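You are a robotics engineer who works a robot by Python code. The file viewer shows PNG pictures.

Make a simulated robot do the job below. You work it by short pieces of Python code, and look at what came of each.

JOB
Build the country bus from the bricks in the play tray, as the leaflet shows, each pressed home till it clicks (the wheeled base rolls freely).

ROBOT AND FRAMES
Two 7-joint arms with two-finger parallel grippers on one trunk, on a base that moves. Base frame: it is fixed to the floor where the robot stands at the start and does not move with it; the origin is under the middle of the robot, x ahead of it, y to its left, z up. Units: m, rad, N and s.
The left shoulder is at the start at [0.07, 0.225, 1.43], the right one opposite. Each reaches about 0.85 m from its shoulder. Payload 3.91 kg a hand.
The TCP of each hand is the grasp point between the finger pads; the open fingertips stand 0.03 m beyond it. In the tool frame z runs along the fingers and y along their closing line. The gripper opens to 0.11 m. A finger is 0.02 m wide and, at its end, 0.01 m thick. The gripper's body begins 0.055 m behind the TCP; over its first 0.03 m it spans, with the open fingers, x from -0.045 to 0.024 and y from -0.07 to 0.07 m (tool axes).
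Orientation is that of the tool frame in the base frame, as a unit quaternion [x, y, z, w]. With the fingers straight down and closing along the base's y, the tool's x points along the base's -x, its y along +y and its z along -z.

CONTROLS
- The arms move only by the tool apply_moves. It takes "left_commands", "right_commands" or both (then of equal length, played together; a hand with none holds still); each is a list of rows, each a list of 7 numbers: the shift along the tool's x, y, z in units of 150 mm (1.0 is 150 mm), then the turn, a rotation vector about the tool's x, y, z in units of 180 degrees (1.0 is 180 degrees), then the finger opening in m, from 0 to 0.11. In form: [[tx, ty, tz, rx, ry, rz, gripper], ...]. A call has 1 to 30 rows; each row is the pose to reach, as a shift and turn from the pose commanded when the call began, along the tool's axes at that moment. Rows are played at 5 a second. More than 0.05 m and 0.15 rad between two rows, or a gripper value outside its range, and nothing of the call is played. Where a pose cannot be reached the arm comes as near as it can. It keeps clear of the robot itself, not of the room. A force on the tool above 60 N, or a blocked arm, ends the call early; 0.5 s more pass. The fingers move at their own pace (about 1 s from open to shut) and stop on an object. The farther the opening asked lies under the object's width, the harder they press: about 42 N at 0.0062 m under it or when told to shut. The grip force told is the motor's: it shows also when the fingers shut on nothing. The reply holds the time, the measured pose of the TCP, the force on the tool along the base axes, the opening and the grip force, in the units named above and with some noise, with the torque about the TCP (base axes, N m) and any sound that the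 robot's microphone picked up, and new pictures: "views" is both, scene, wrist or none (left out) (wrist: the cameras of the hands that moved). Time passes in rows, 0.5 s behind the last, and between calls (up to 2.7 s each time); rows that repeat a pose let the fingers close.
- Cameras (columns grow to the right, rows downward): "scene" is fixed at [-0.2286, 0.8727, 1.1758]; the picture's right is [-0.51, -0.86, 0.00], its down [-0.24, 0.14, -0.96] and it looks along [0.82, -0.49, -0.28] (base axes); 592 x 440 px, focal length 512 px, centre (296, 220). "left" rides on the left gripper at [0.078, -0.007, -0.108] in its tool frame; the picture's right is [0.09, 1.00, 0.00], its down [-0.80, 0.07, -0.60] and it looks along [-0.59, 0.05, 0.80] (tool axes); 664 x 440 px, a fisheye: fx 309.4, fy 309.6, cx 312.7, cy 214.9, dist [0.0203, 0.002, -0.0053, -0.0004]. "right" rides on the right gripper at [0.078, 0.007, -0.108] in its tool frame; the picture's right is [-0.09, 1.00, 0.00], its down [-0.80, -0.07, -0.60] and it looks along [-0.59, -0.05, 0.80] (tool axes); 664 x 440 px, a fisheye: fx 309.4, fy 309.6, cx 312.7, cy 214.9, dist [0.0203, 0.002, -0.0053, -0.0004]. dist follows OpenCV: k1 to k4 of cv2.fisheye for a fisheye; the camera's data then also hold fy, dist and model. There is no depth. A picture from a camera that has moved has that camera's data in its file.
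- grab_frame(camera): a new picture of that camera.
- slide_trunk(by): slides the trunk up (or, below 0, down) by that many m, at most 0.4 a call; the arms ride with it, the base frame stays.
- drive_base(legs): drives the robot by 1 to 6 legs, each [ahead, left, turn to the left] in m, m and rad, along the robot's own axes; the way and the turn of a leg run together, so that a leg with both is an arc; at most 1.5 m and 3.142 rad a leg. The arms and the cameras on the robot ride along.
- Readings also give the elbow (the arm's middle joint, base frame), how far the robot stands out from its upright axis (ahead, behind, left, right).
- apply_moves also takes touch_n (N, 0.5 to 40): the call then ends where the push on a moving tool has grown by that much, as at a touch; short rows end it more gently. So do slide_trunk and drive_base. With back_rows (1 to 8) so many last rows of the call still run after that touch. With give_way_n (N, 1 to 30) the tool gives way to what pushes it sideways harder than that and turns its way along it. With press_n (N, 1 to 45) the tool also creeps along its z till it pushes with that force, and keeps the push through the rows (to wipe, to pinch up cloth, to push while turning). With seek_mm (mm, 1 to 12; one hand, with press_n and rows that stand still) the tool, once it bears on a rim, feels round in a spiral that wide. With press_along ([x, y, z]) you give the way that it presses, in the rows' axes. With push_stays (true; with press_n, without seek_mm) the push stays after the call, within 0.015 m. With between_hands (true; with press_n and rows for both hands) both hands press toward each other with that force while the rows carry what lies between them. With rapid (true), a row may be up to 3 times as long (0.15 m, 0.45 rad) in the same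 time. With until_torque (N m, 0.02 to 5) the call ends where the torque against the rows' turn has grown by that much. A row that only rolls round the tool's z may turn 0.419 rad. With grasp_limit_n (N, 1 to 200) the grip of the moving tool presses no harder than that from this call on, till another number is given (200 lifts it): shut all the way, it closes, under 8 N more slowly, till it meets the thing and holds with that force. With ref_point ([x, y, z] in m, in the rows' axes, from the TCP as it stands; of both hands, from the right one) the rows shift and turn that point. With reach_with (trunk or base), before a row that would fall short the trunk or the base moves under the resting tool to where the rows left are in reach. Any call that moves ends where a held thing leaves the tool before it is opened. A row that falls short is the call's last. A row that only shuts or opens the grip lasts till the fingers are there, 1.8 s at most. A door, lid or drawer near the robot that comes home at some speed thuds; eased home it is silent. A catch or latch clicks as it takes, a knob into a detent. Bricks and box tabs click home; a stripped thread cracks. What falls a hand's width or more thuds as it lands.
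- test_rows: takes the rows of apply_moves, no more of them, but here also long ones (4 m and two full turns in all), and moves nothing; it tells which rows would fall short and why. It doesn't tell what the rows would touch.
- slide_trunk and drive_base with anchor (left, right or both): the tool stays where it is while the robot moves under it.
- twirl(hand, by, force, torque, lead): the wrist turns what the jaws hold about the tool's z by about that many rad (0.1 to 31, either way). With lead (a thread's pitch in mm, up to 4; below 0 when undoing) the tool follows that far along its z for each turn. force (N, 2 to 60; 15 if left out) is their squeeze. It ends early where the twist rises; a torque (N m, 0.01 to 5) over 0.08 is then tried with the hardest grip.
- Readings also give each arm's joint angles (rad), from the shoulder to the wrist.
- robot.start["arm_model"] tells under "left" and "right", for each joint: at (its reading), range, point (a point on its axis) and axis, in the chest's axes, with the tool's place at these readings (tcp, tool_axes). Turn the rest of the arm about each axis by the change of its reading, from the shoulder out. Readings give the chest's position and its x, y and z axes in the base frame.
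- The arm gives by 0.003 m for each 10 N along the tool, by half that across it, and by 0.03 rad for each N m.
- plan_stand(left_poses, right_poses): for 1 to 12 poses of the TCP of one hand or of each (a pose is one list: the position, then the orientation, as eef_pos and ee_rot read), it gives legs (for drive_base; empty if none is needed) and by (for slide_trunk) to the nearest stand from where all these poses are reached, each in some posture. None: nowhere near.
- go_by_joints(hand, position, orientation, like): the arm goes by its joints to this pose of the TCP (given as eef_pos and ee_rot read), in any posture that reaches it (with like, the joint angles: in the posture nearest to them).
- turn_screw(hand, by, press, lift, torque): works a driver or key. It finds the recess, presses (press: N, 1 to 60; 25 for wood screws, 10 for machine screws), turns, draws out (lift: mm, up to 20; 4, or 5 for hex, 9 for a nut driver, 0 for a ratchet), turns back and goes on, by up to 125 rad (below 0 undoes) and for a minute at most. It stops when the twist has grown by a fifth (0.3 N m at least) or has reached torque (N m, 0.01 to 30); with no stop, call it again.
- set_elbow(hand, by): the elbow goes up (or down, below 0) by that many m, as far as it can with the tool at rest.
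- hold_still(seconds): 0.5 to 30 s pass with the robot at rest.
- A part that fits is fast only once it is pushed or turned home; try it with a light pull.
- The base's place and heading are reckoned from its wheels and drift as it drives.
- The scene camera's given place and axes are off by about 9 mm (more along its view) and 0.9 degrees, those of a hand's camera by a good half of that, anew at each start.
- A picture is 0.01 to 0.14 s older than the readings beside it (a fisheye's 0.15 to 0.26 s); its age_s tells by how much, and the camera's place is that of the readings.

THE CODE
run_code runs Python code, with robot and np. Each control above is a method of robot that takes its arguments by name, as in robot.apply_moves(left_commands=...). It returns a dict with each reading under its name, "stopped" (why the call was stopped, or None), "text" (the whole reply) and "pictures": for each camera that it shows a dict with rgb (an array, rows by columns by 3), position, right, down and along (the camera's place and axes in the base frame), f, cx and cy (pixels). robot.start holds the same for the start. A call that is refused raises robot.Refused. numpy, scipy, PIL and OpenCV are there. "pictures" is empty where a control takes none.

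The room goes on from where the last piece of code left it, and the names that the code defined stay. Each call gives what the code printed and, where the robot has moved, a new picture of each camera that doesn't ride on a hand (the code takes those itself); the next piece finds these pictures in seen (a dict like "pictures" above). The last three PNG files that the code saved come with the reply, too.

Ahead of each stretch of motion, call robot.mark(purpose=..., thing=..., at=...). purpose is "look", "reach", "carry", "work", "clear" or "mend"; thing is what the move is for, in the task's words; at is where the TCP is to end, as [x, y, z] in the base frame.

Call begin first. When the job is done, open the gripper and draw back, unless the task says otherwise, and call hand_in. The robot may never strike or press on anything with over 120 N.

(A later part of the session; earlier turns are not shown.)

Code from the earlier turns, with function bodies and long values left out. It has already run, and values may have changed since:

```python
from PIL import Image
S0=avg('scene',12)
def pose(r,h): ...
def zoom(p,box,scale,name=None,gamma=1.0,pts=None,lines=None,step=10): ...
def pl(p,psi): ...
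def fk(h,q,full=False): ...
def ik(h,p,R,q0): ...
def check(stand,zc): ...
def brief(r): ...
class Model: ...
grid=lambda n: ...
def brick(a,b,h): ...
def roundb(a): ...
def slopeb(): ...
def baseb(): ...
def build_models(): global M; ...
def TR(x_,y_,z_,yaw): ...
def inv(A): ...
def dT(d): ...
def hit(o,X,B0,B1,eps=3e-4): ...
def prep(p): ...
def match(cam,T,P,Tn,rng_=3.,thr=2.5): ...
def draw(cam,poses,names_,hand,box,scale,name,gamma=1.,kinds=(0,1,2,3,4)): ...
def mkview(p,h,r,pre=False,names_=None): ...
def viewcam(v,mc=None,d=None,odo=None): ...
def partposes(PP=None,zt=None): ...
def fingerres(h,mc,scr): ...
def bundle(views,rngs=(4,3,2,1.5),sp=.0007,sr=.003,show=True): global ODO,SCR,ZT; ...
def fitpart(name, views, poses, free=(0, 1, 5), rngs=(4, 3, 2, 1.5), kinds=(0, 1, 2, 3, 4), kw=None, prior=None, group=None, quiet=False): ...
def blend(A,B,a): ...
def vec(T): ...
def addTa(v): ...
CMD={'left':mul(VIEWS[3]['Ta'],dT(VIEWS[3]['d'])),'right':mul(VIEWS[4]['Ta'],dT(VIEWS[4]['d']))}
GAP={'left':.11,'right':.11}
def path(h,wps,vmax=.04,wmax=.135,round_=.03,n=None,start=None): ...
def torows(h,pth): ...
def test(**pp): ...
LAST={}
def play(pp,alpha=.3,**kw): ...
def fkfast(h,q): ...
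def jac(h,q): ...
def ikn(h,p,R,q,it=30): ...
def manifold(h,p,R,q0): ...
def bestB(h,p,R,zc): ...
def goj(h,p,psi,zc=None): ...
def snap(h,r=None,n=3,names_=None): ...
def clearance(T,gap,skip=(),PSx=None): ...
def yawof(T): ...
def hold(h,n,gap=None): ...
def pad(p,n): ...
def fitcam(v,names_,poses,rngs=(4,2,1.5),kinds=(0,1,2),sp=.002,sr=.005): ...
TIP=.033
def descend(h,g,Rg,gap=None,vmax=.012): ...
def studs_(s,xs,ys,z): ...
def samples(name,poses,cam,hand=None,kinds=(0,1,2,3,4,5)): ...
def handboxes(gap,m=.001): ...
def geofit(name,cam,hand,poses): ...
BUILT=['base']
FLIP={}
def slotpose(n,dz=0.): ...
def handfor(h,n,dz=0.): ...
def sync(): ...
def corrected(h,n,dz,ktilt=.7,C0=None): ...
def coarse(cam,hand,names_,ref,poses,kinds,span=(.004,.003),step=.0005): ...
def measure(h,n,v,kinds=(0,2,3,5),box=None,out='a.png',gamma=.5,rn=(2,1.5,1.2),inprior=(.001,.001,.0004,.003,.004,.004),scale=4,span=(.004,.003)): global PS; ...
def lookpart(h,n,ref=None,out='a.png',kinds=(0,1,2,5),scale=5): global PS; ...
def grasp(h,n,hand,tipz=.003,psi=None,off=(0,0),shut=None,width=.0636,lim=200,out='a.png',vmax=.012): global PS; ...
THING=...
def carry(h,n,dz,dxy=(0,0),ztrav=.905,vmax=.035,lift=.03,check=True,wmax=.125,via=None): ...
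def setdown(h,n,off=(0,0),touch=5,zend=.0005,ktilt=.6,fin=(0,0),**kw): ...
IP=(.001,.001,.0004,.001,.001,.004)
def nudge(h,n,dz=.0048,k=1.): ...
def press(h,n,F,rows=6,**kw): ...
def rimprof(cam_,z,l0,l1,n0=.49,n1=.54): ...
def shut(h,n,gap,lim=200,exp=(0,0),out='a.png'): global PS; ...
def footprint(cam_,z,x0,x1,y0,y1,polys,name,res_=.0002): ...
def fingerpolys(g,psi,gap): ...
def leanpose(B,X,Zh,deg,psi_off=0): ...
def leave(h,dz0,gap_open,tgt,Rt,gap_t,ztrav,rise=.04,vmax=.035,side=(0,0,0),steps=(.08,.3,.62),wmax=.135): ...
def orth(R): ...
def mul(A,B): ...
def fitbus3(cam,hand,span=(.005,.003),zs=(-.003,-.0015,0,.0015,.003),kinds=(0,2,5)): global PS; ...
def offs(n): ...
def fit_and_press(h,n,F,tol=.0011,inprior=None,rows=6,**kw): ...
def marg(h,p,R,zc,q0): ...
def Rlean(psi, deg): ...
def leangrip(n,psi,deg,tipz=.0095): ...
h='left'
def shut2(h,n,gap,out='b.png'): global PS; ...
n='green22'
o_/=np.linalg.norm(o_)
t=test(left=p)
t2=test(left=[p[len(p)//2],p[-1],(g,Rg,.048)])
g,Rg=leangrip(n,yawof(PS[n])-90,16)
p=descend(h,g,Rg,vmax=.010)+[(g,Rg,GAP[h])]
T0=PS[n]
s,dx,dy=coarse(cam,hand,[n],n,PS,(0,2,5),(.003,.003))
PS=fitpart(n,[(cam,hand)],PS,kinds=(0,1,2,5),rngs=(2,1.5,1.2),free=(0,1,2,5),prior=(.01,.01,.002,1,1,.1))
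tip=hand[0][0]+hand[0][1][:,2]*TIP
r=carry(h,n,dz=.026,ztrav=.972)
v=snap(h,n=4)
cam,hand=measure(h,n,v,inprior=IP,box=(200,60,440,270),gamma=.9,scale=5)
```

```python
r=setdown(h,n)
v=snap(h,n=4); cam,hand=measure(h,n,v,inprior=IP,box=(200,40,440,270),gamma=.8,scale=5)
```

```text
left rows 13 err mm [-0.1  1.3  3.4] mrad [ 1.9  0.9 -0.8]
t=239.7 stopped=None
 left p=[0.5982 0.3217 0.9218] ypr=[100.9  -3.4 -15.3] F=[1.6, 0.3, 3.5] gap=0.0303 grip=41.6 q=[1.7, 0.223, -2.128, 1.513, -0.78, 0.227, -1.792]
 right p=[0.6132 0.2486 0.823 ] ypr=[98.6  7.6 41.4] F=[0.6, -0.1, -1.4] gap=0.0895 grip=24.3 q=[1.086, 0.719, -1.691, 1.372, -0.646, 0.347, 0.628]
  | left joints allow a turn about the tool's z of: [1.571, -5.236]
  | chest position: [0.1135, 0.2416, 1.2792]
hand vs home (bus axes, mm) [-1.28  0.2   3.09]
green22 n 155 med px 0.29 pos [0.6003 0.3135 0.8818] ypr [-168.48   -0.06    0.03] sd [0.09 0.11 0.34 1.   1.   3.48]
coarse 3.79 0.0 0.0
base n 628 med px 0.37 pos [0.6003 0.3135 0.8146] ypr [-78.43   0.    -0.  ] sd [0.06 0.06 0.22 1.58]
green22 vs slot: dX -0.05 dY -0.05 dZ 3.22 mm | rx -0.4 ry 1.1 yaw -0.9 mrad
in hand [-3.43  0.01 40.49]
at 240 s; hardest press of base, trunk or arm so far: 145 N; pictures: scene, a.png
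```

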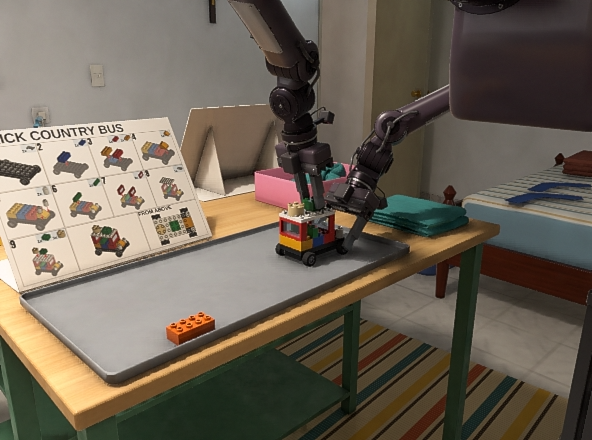

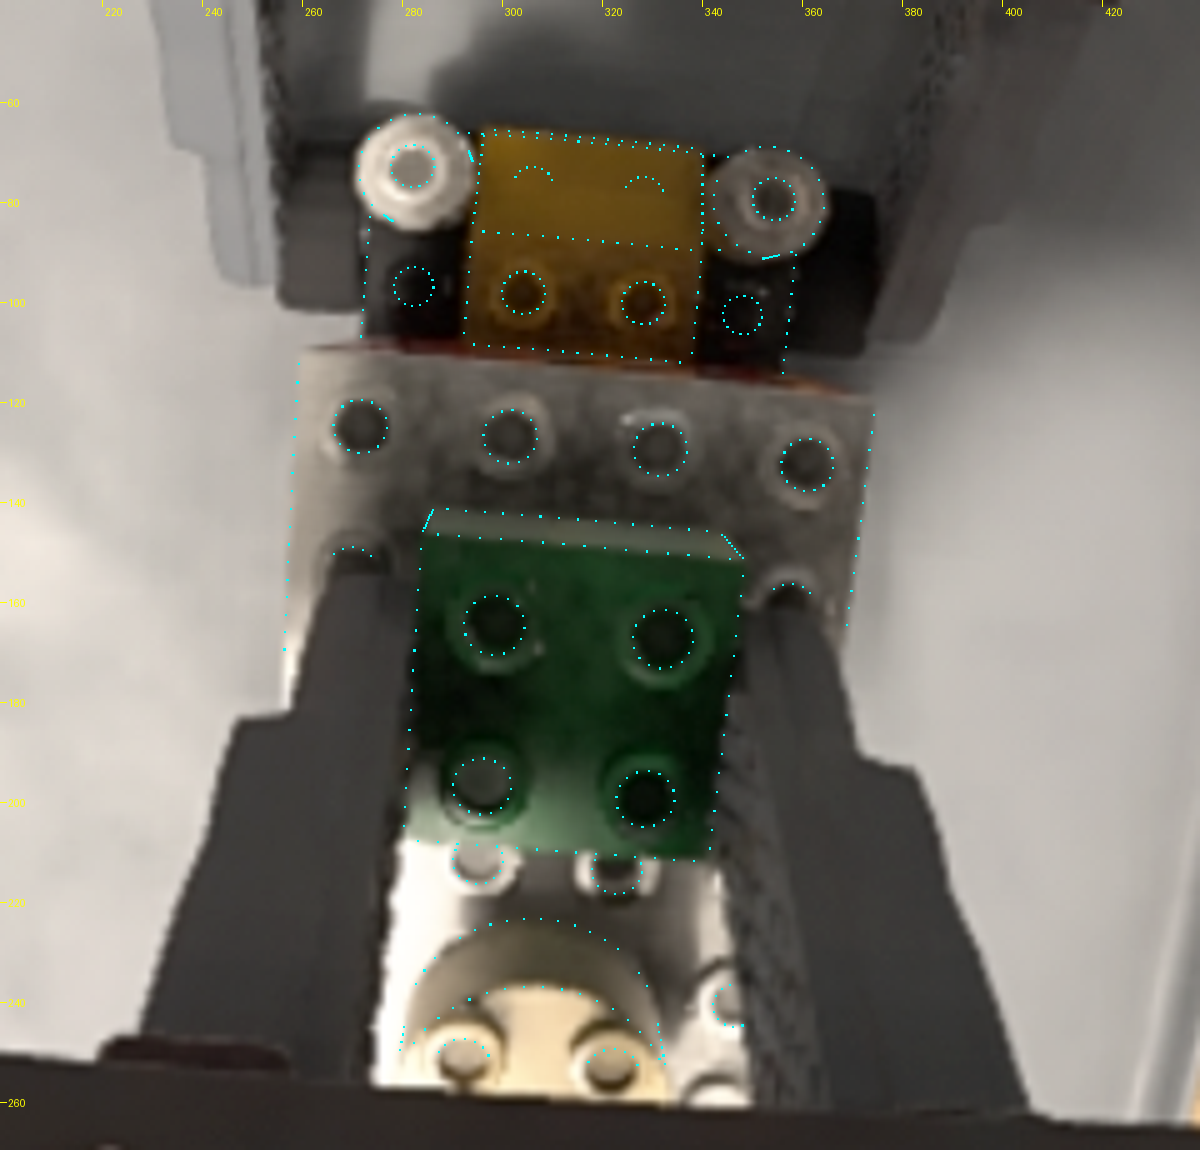

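```python
CMD[h]=(pose(r,h)[0],CMD[h][1])
al=[-np.sin(np.radians(14)),0,np.cos(np.radians(14))]
r=press(h,n,17,rows=6,press_along=[float(x) for x in al])
v=snap(h,n=4); cam,hand=measure(h,n,v,inprior=(.001,.001,.0008,.003,.003,.01),box=(200,40,440,270),gamma=.8,scale=5)
c_=robot.grab_frame(camera='scene'); c_=c_['pictures']['scene'] if 'pictures' in c_ else c_
zoom(c_,(255,175,375,270),10,'b.png',.8)
```

```text
left rows 6 err mm [ 1.  -1.4 -4.3] mrad [ 0.4 -0.5  0.9]
t=241.1 stopped=None
 left p=[0.5992 0.3203 0.9175] ypr=[101.   -3.5 -15.4] F=[-1.6, 2.8, 15.8] gap=0.0303 grip=42.0 q=[1.691, 0.218, -2.131, 1.499, -0.777, 0.23, -1.799]
 right p=[0.613  0.2484 0.823 ] ypr=[98.5  7.5 41.5] F=[1.0, -1.0, -2.1] gap=0.0895 grip=23.8 q=[1.086, 0.717, -1.693, 1.368, -0.646, 0.347, 0.628]
  | left joints allow a turn about the tool's z of: [1.571, -5.236]
  | chest position: [0.1111, 0.2418, 1.2796]
  | heard: click
sank mm 4.30 hand vs home (bus axes, mm) [ 0.29  0.9  -1.21] mean F [-0.78, 2.01, 13.08] tq [0.06, 0.14, -0.04]
green22 n 141 med px 0.33 pos [0.6008 0.312  0.8779] ypr [-168.49   -0.08   -0.  ] sd [0.11 0.15 0.49 2.95 2.96 5.8 ]
coarse 3.61 1.5 0.0
base n 609 med px 0.35 pos [0.6008 0.312  0.8142] ypr [-78.4   0.   -0. ] sd [0.07 0.07 0.22 1.7 ]
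green22 vs slot: dX -0.06 dY -0.01 dZ -0.29 mm | rx 0.3 ry 1.4 yaw -1.5 mrad
in hand [-3.44  0.   40.42]
at 241 s; hardest press of base, trunk or arm so far: 145 N; pictures: scene, a.png, b.png
```

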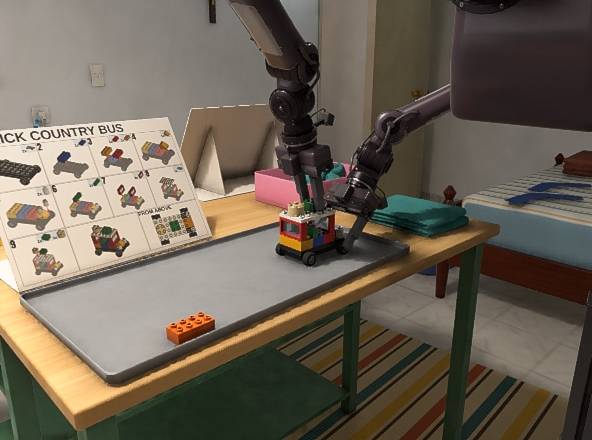

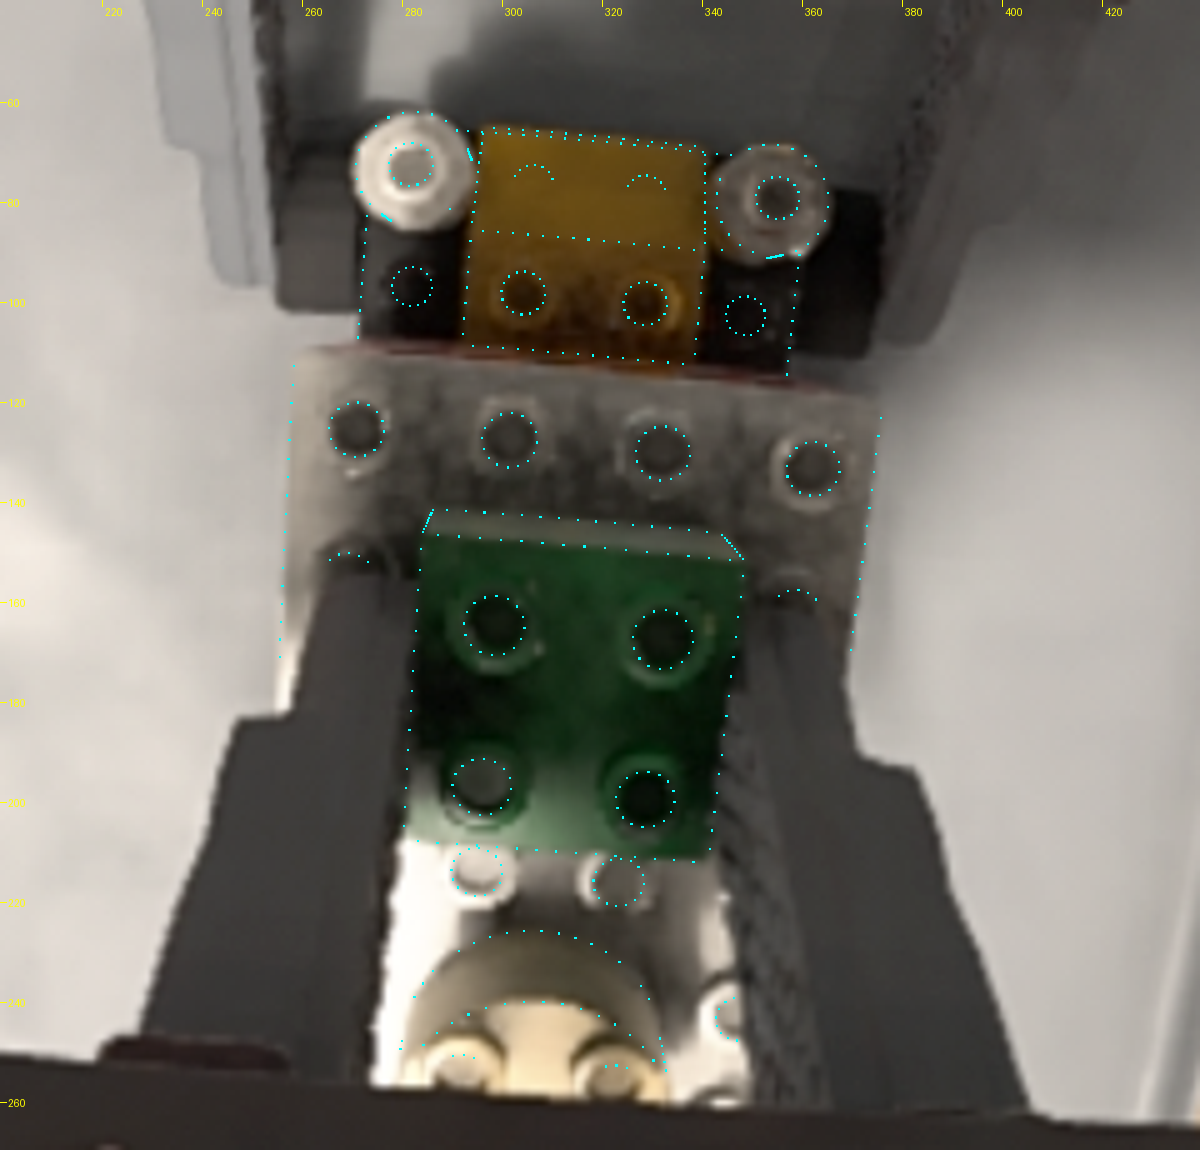

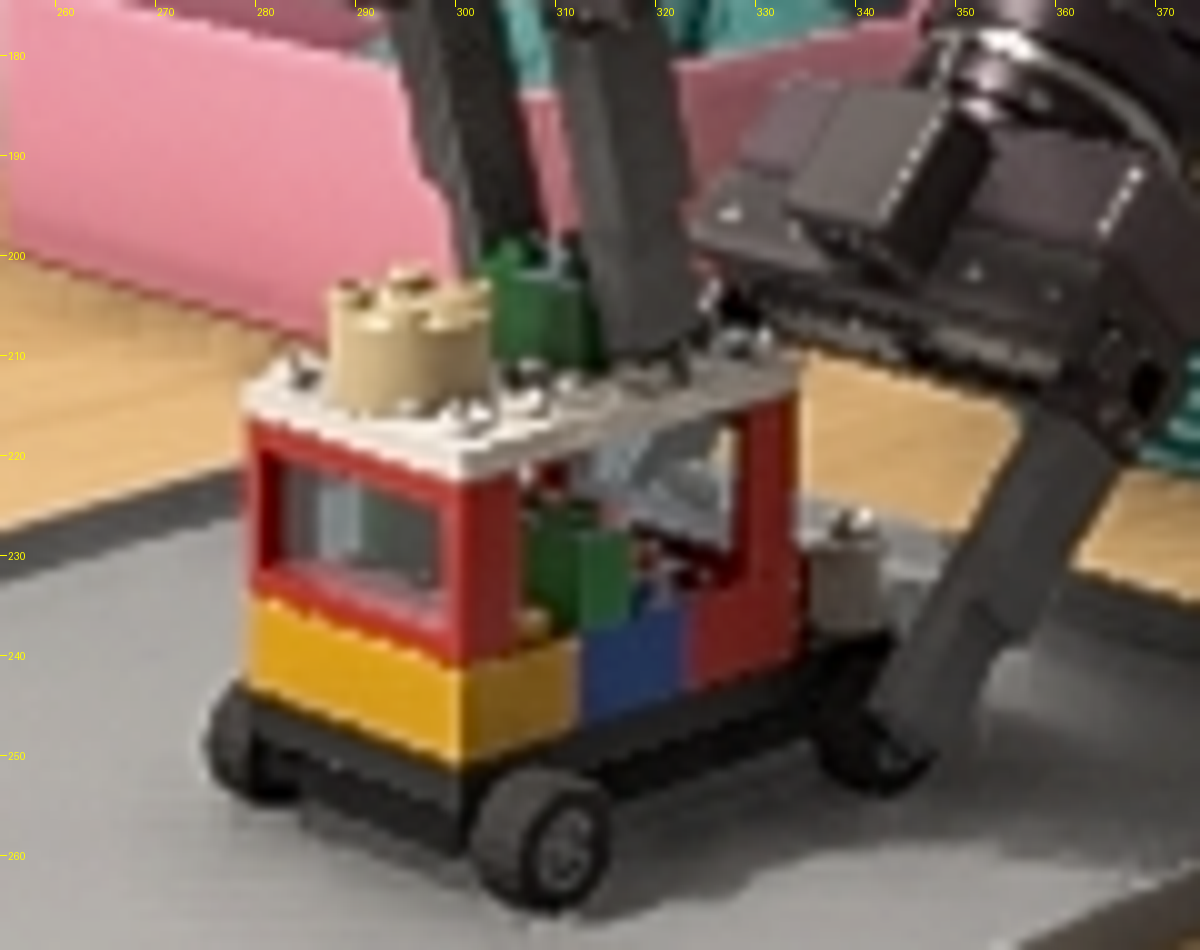

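```python
a,Ra=CMD[h]; a0=a+[0,0,.00041*LAST['Fz']]; up=a0+[0,0,.0025]
robot.mark(purpose='work',thing=THING[n],at=list(up))
r=play({h:[((a+a0)/2,Ra,GAP[h]),(a0,Ra,GAP[h]),(up,Ra,GAP[h]),(up,Ra,GAP[h]),(up,Ra,GAP[h])]},alpha=0)
print(r.get('left_mean force'),r.get('right_mean force'))
v=snap(h,n=4); cam,hand=measure(h,n,v,inprior=(.001,.001,.0008,.003,.003,.01),box=(200,40,440,270),gamma=.8,scale=5)
c_=robot.grab_frame(camera='scene'); c_=c_['pictures']['scene'] if 'pictures' in c_ else c_
zoom(c_,(255,175,375,270),10,'b.png',.8)
```

```text
left rows 5 err mm [ 1.1  0.  -1.2] mrad [5.9 3.1 1.9]
t=242.1 stopped=None
 left p=[0.5993 0.3217 0.9188] ypr=[101.1  -3.3 -15. ] F=[1.0, 0.4, -2.0] gap=0.0303 grip=41.8 q=[1.696, 0.218, -2.128, 1.508, -0.784, 0.227, -1.791]
 right p=[0.6129 0.2487 0.8244] ypr=[98.7  7.6 41.7] F=[-0.4, -0.7, 0.5] gap=0.0895 grip=23.9 q=[1.086, 0.723, -1.691, 1.377, -0.646, 0.346, 0.627]
  | left joints allow a turn about the tool's z of: [1.571, -5.236]
  | chest position: [0.1136, 0.2414, 1.2789]
[0.79, 0.66, -1.78] [-0.24, -0.38, -0.17]
green22 n 156 med px 0.32 pos [0.6002 0.3134 0.8791] ypr [-168.33    0.03    0.25] sd [0.11 0.14 0.49 2.91 2.96 5.75]
coarse 3.62 -1.5 -0.5
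base n 616 med px 0.38 pos [0.6001 0.3136 0.8147] ypr [-78.28   0.    -0.  ] sd [0.07 0.07 0.22 1.76]
green22 vs slot: dX -0.06 dY 0.19 dZ 0.42 mm | rx -4.4 ry 0.3 yaw -0.9 mrad
in hand [-3.4   0.03 40.4 ]
at 242 s; hardest press of base, trunk or arm so far: 145 N; pictures: scene, a.png, b.png
```

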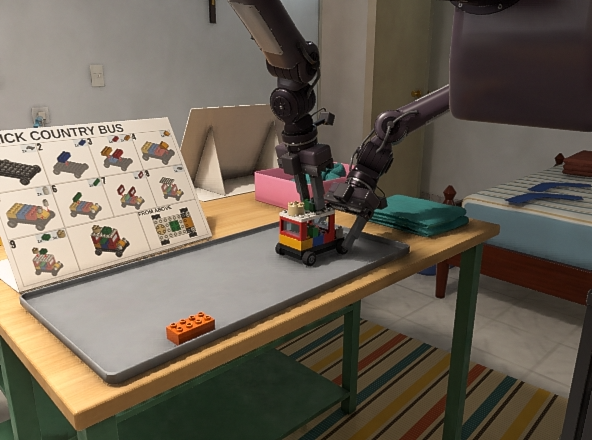

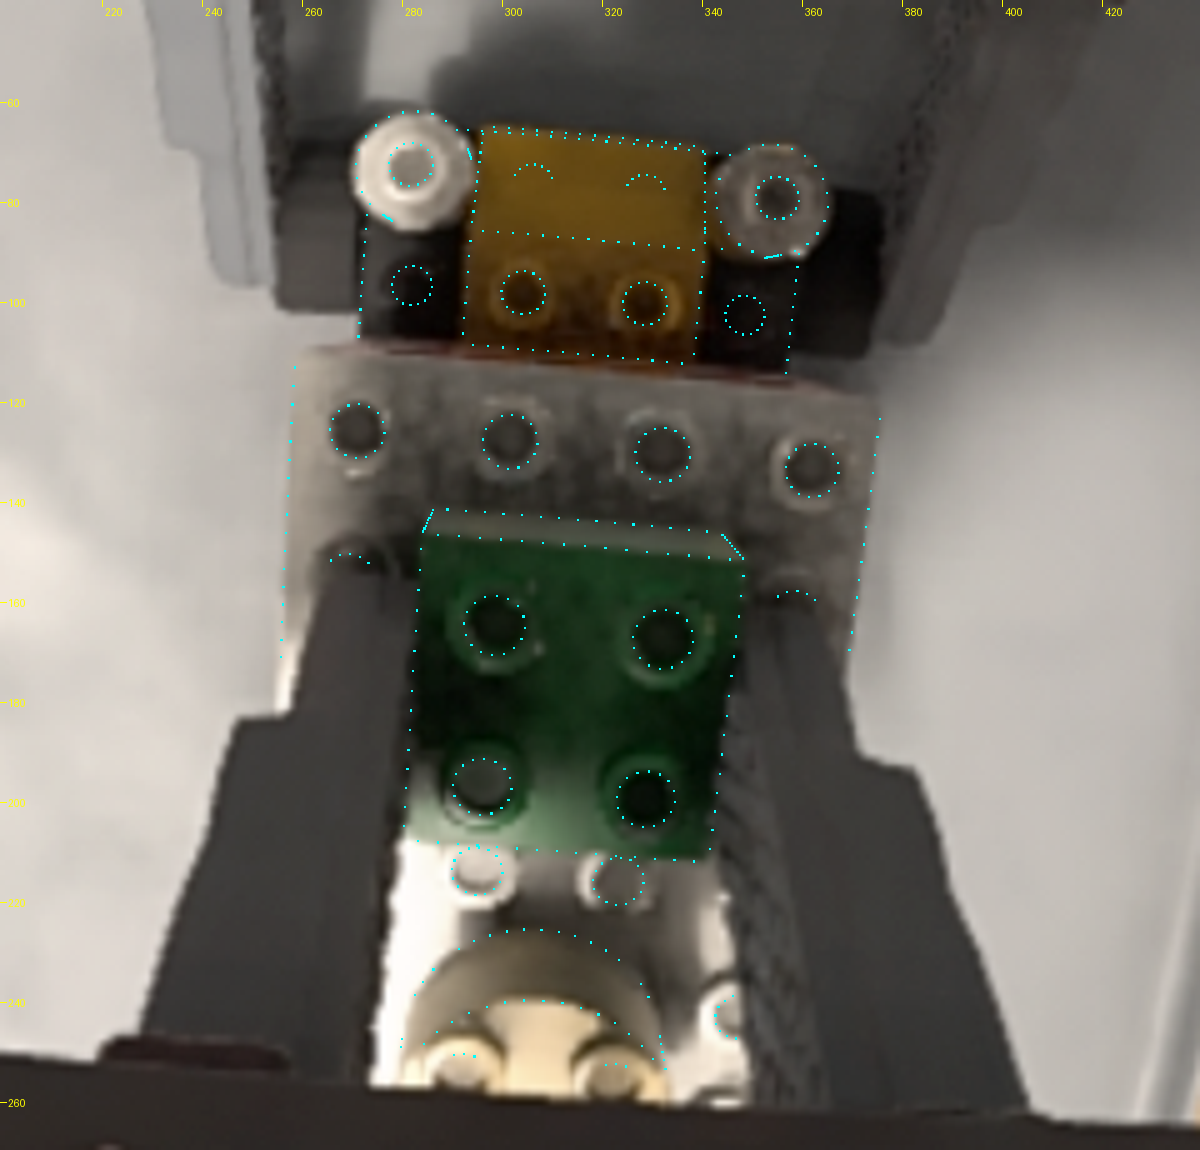

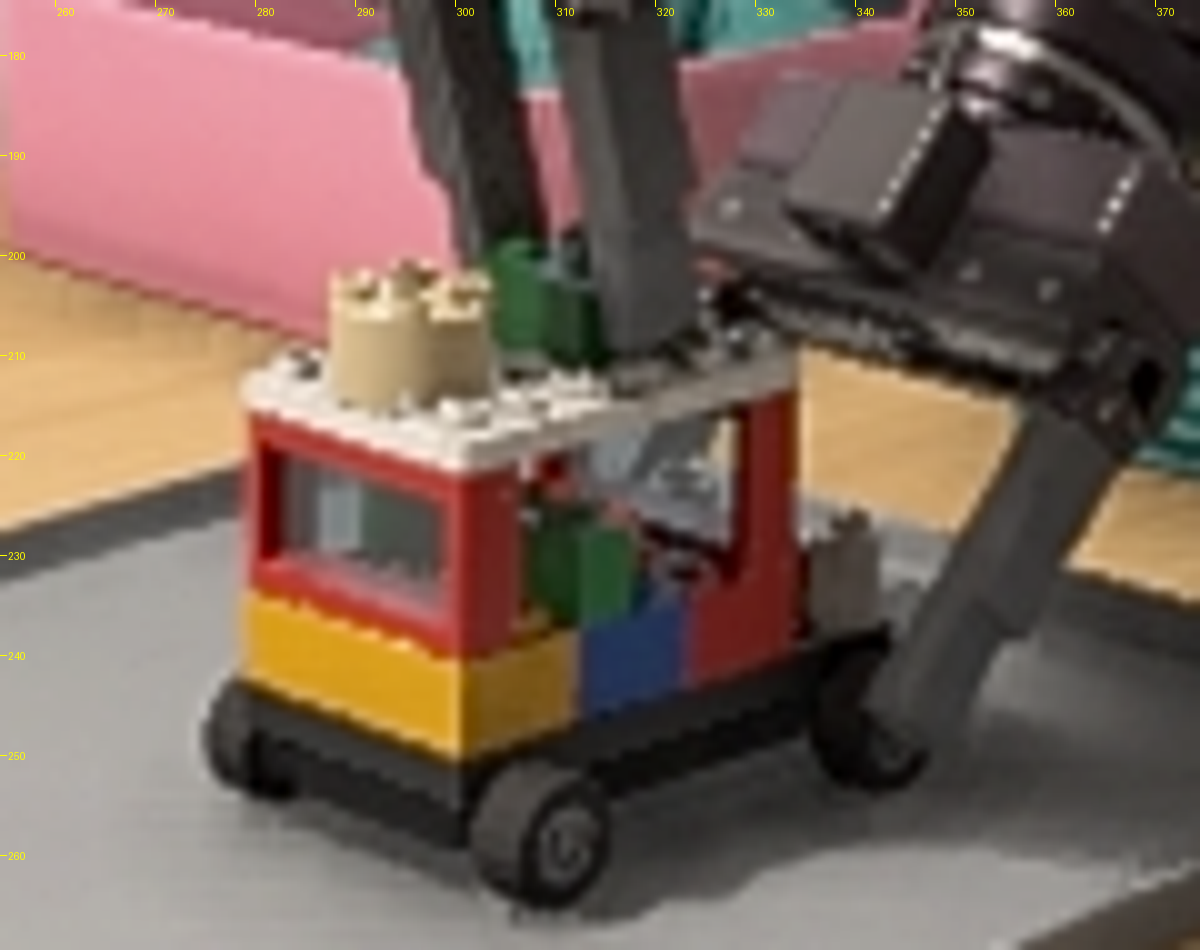

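```python
BUILT.append('green22'); sync()
CMD['right']=pose(r,'right'); b,Rr=CMD['right']
aL=a0+[0,0,.0003]
pl_=[(aL,Ra,GAP['left'])]*2+[(aL,Ra,.052)]
pr_=[(b,Rr,GAP['right'])]*2+[(b,Rr,.11)]
gl,gr=GAP['left'],GAP['right']; GAP['left']=.052; GAP['right']=.11
p1=[(aL+[0,0,.04*s],Ra,.052) for s in (.08,.3,.62)]
endL=np.array([.565,.47,1.02])
p2=path('left',[(aL+[0,0,.075],Ra,.06),(endL,Ra,.08)],vmax=.035,round_=.03,start=(p1[-1][0],Ra))
pl_+=p1+p2
q1=[(b-Rr[:,2]*.04*s,Rr,.11) for s in (.08,.3,.62)]
endR=b-Rr[:,2]*.10+[0,0,.07]
q2=path('right',[(b-Rr[:,2]*.07,Rr,.11),(endR,Rr,.11)],vmax=.035,round_=.03,start=(q1[-1][0],Rr),n=len(p2))
pr_+=q1+q2
GAP['left'],GAP['right']=gl,gr
for x_,y_ in zip(pl_,pr_): print(np.round(x_[0],3),clearance(x_[:2],x_[2]),'|',np.round(y_[0],3),clearance(y_[:2],y_[2]))
t=test(left=pl_,right=pr_); assert 'every row' in t['text']
robot.mark(purpose='clear',thing='country bus',at=list(endL))
r=play({'left':pl_,'right':pr_})
c_=robot.grab_frame(camera='scene'); c_=c_['pictures']['scene'] if 'pictures' in c_ else c_
zoom(c_,(255,180,375,275),10,'a.png',.8)
vl=snap('left',n=4); caml,handl=viewcam(vl); Image.fromarray(caml['rgb'].astype(np.uint8)).resize((1328,880)).save('b.png')
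vr=snap('right',n=4); camr,handr=viewcam(vr); Image.fromarray(camr['rgb'].astype(np.uint8)).resize((1328,880)).save('c.png')
```

```text
[0.598 0.322 0.918] {'win1': np.float64(18.7), 'plate': np.float64(3.2), 'green22': np.float64(0.0), 'tan': np.float64(18.5)} | [0.613 0.249 0.824] {'red': np.float64(14.2), 'win1': np.float64(24.5), 'wh1': np.float64(12.0), 'wh2': np.float64(10.7), 'base': np.float64(0.0)}
[0.598 0.322 0.918] {'win1': np.float64(18.7), 'plate': np.float64(3.2), 'green22': np.float64(0.0), 'tan': np.float64(18.5)} | [0.613 0.249 0.824] {'red': np.float64(14.2), 'win1': np.float64(24.5), 'wh1': np.float64(12.0), 'wh2': np.float64(10.7), 'base': np.float64(0.0)}
[0.598 0.322 0.918] {'win1': np.float64(18.7), 'plate': np.float64(3.1), 'green22': np.float64(10.2), 'tan': np.float64(21.2)} | [0.613 0.249 0.824] {'red': np.float64(24.6), 'wh1': np.float64(24.0), 'wh2': np.float64(22.7), 'base': np.float64(8.4)}
[0.598 0.322 0.921] {'win1': np.float64(21.3), 'plate': np.float64(6.3), 'green22': np.float64(10.2), 'tan': np.float64(22.0)} | [0.613 0.247 0.827] {'red': np.float64(24.9), 'wh1': np.float64(24.0), 'wh2': np.float64(22.7), 'base': np.float64(8.4)}
[0.598 0.322 0.93 ] {'plate': np.float64(15.1), 'green22': np.float64(10.4), 'tan': np.float64(24.1)} | [0.614 0.241 0.833] {'wh1': np.float64(24.0), 'wh2': np.float64(22.7), 'base': np.float64(8.4)}
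[0.598 0.322 0.943] {'green22': np.float64(16.6)} | [0.616 0.232 0.843] {'wh1': np.float64(24.0), 'wh2': np.float64(22.7), 'base': np.float64(15.5)}
[0.598 0.322 0.951] {'green22': np.float64(22.7)} | [0.617 0.229 0.847] {'wh1': np.float64(24.1), 'wh2': np.float64(22.7), 'base': np.float64(20.5)}
[0.598 0.322 0.975] {} | [0.619 0.217 0.86 ] {}
[0.593 0.344 0.997] {} | [0.622 0.205 0.879] {}
[0.586 0.376 1.003] {} | [0.623 0.197 0.901] {}
[0.579 0.407 1.008] {} | [0.624 0.192 0.923] {}
[0.572 0.439 1.014] {} | [0.625 0.188 0.946] {}
[0.567 0.462 1.019] {} | [0.626 0.184 0.963] {}
[0.565 0.47  1.02 ] {} | [0.626 0.183 0.968] {}
every row is in reach
left rows 14 err mm [ 1.4 -0.7 -2.2] mrad [0.1 2.7 3.3]
right rows 14 err mm [ 0.5  0.4 -0.7] mrad [-3.2  0.2 -1.3]
t=246.0 stopped=None
 left p=[0.5664 0.4693 1.0178] ypr=[101.2  -3.3 -15.4] F=[-0.1, 0.0, 0.4] gap=0.0795 grip=0.1 q=[1.974, 0.682, -2.166, 1.794, -0.929, 0.363, -2.0]
 right p=[0.6266 0.1832 0.9678] ypr=[98.6  7.5 41.5] F=[-0.2, 0.0, -1.0] gap=0.1099 grip=0.0 q=[1.295, 1.014, -1.567, 1.655, -0.911, 0.433, 0.691]
  | left joints allow a turn about the tool's z of: [1.222, -5.061]
  | right joints allow a turn about the tool's z of: [2.443, -4.014]
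  | chest position: [0.1129, 0.2416, 1.2827]
at 246 s; hardest press of base, trunk or arm so far: 145 N; pictures: scene, a.png, b.png, c.png
```

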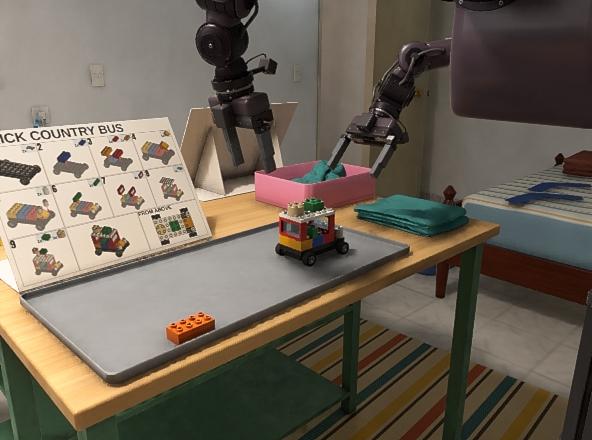

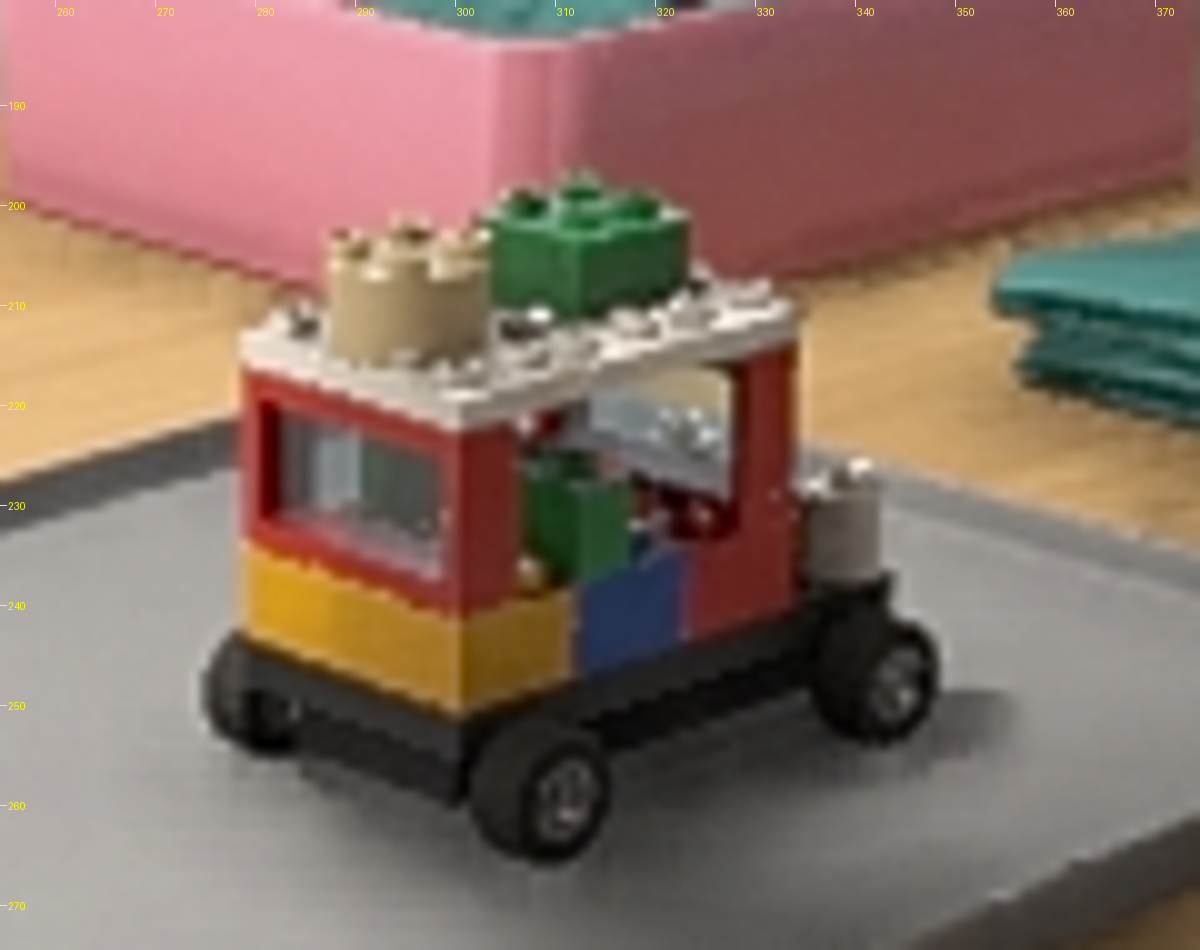

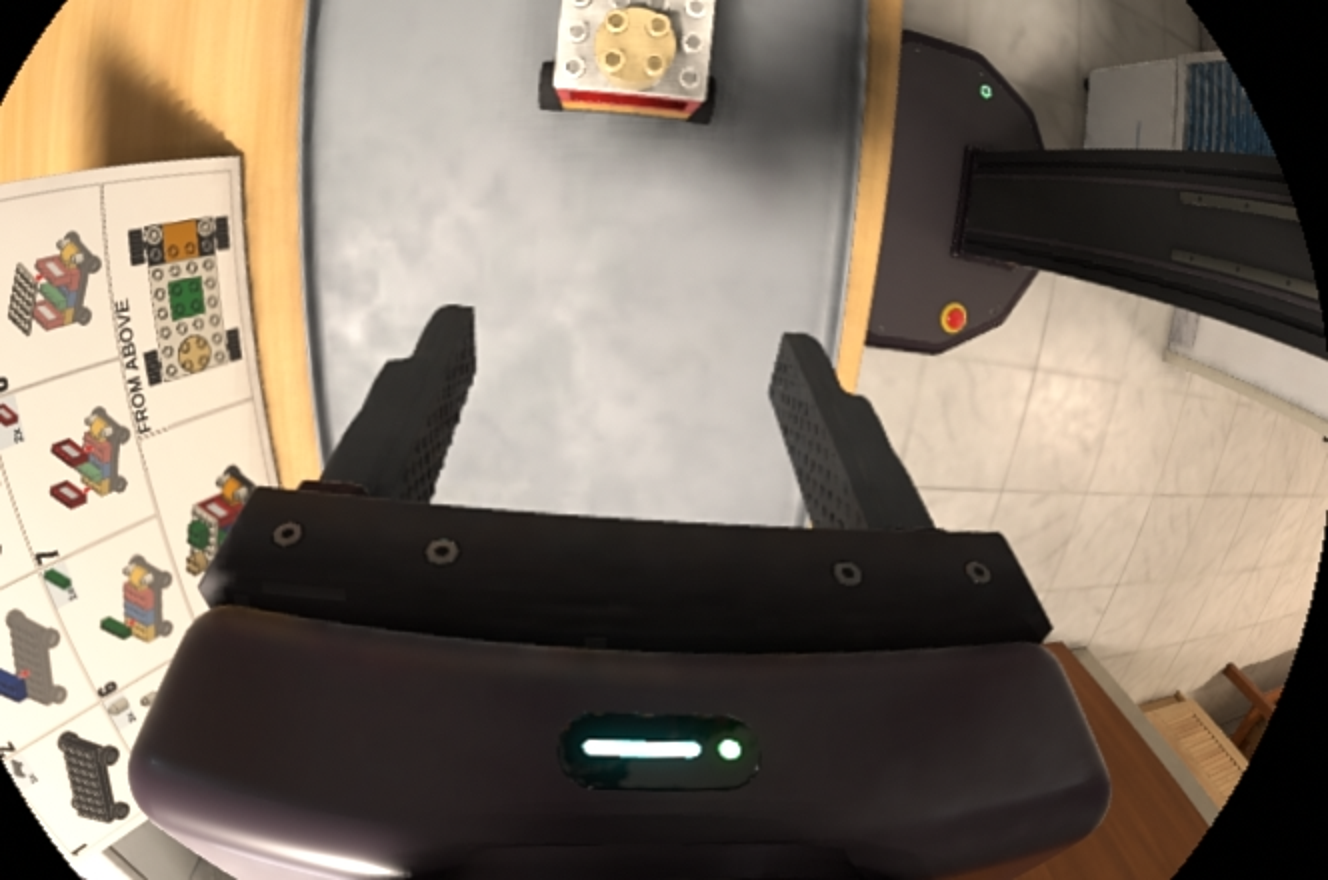

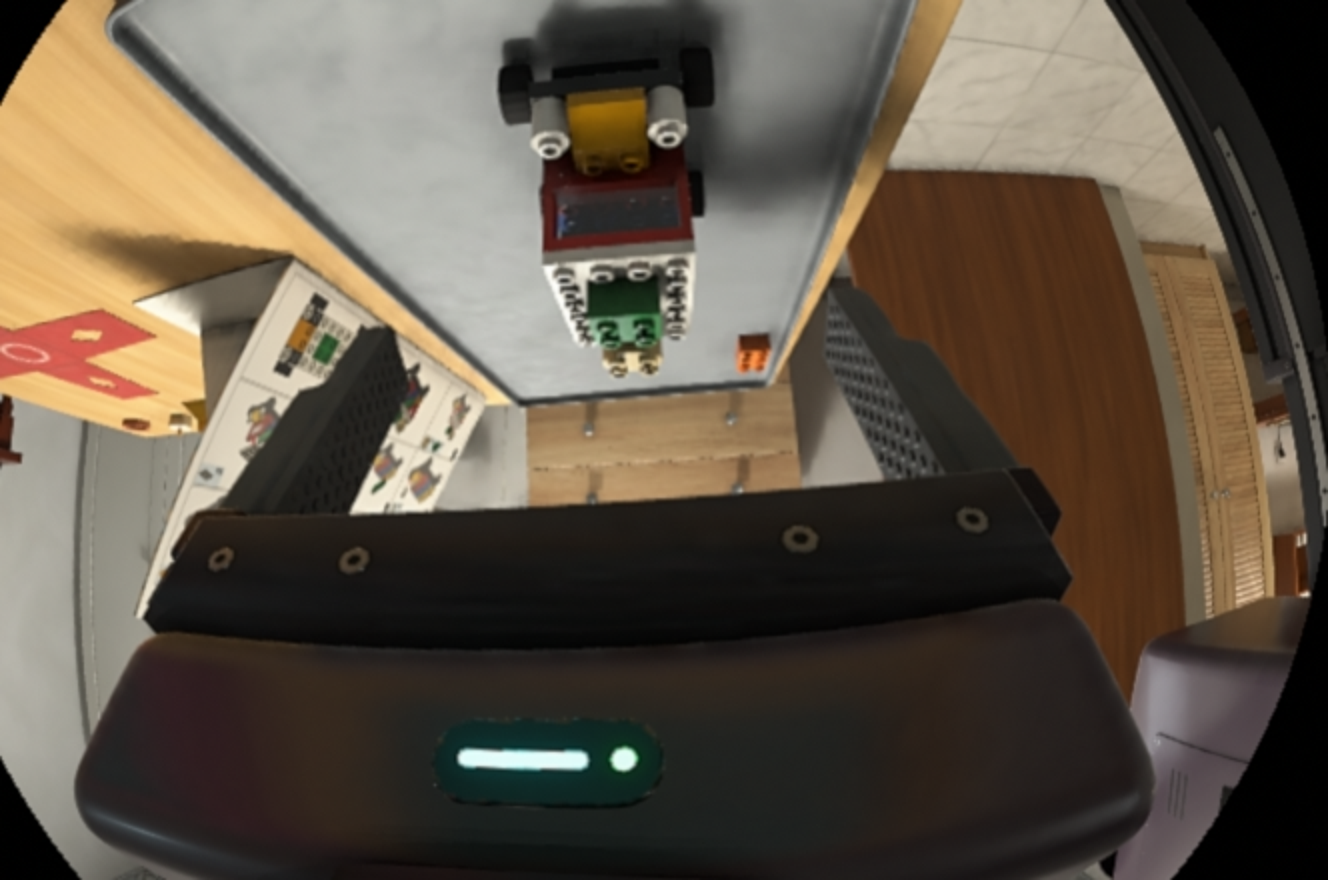

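```python
A_=zoom(caml,(55,95,135,205),8,None,1.); B_=zoom(camr,(240,10,370,200),5,None,.7).rotate(180)
im=Image.new('RGB',(A_.width+B_.width,max(A_.height,B_.height))); im.paste(A_,(0,0)); im.paste(B_,(A_.width,0)); im.save('a.png')
s0=Image.fromarray(np.asarray(S0['rgb']).astype(np.uint8)).crop((0,90,520,420)).resize((1040,660)); s1=Image.fromarray(np.asarray(c_['rgb']).astype(np.uint8)).crop((0,90,520,420)).resize((1040,660))
im=Image.new('RGB',(1040,1320)); im.paste(s0,(0,0)); im.paste(s1,(0,660)); im.save('b.png')
```

```text
at 246 s; hardest press of base, trunk or arm so far: 145 N; pictures: a.png, b.png
```

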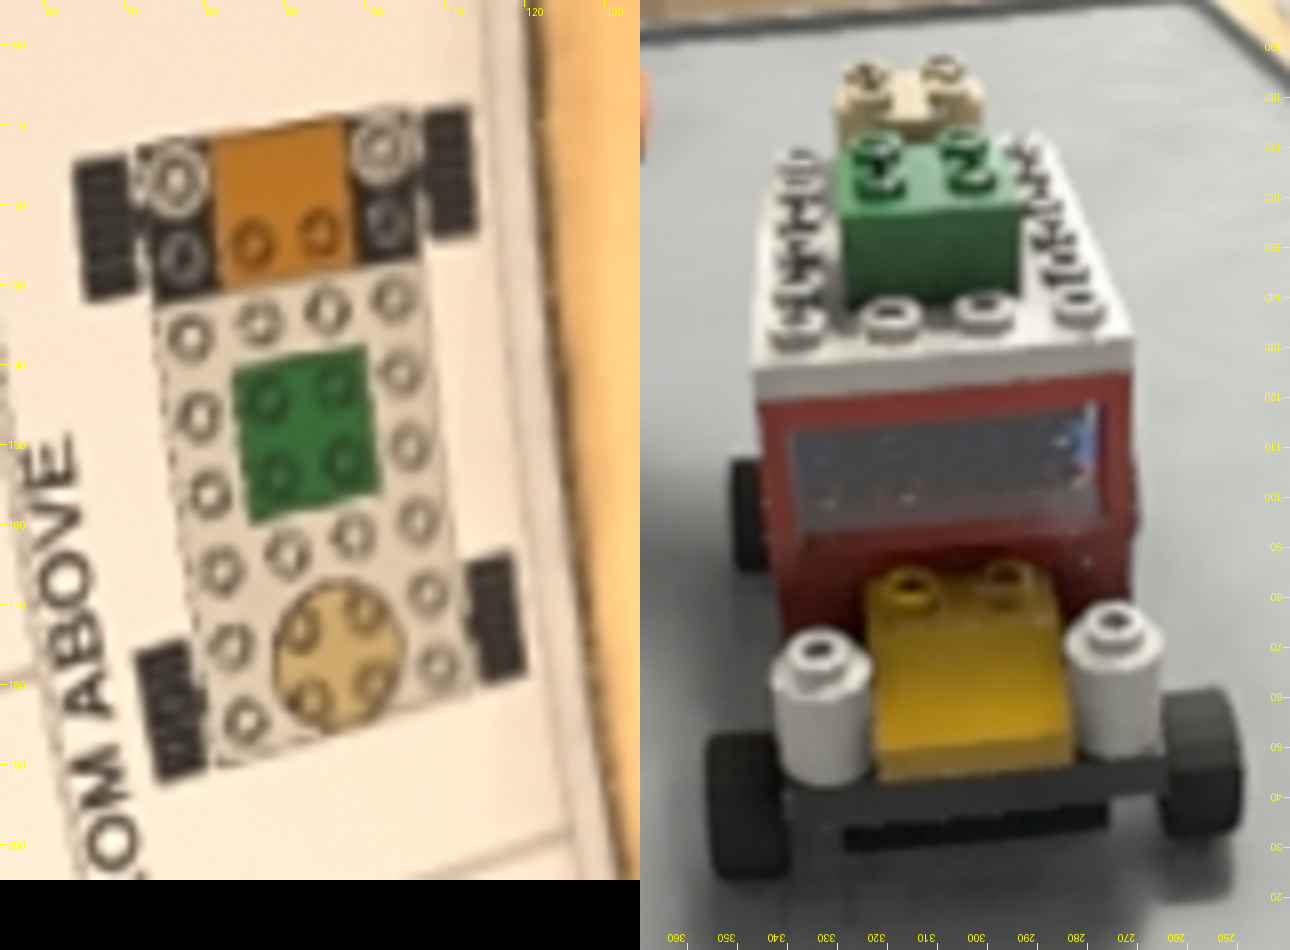

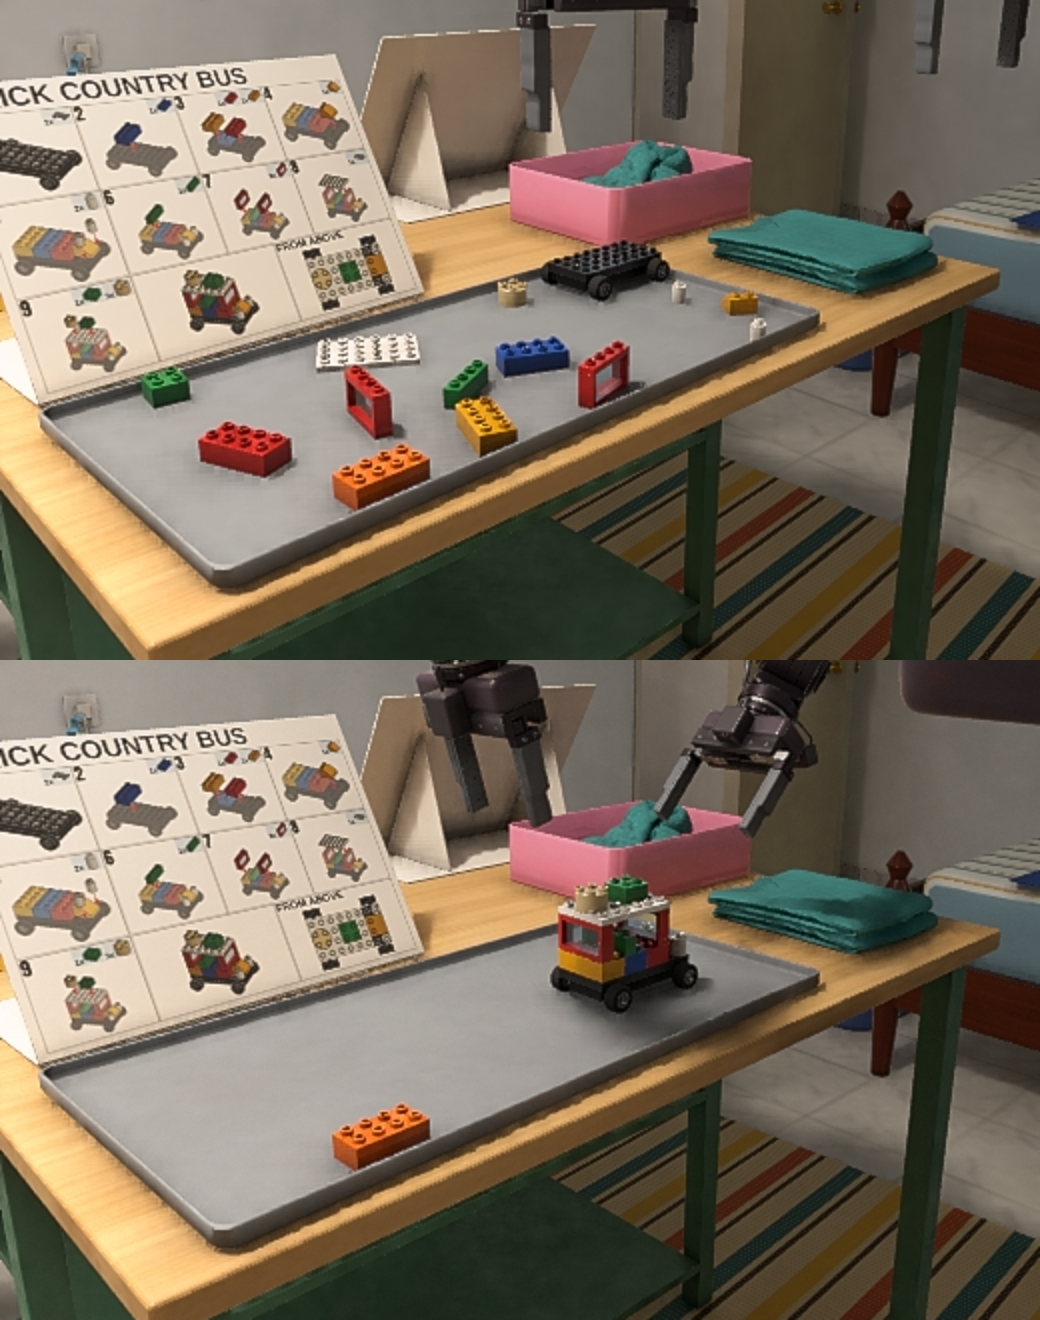

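Request:
hand_in()

```text
Handed in.
```

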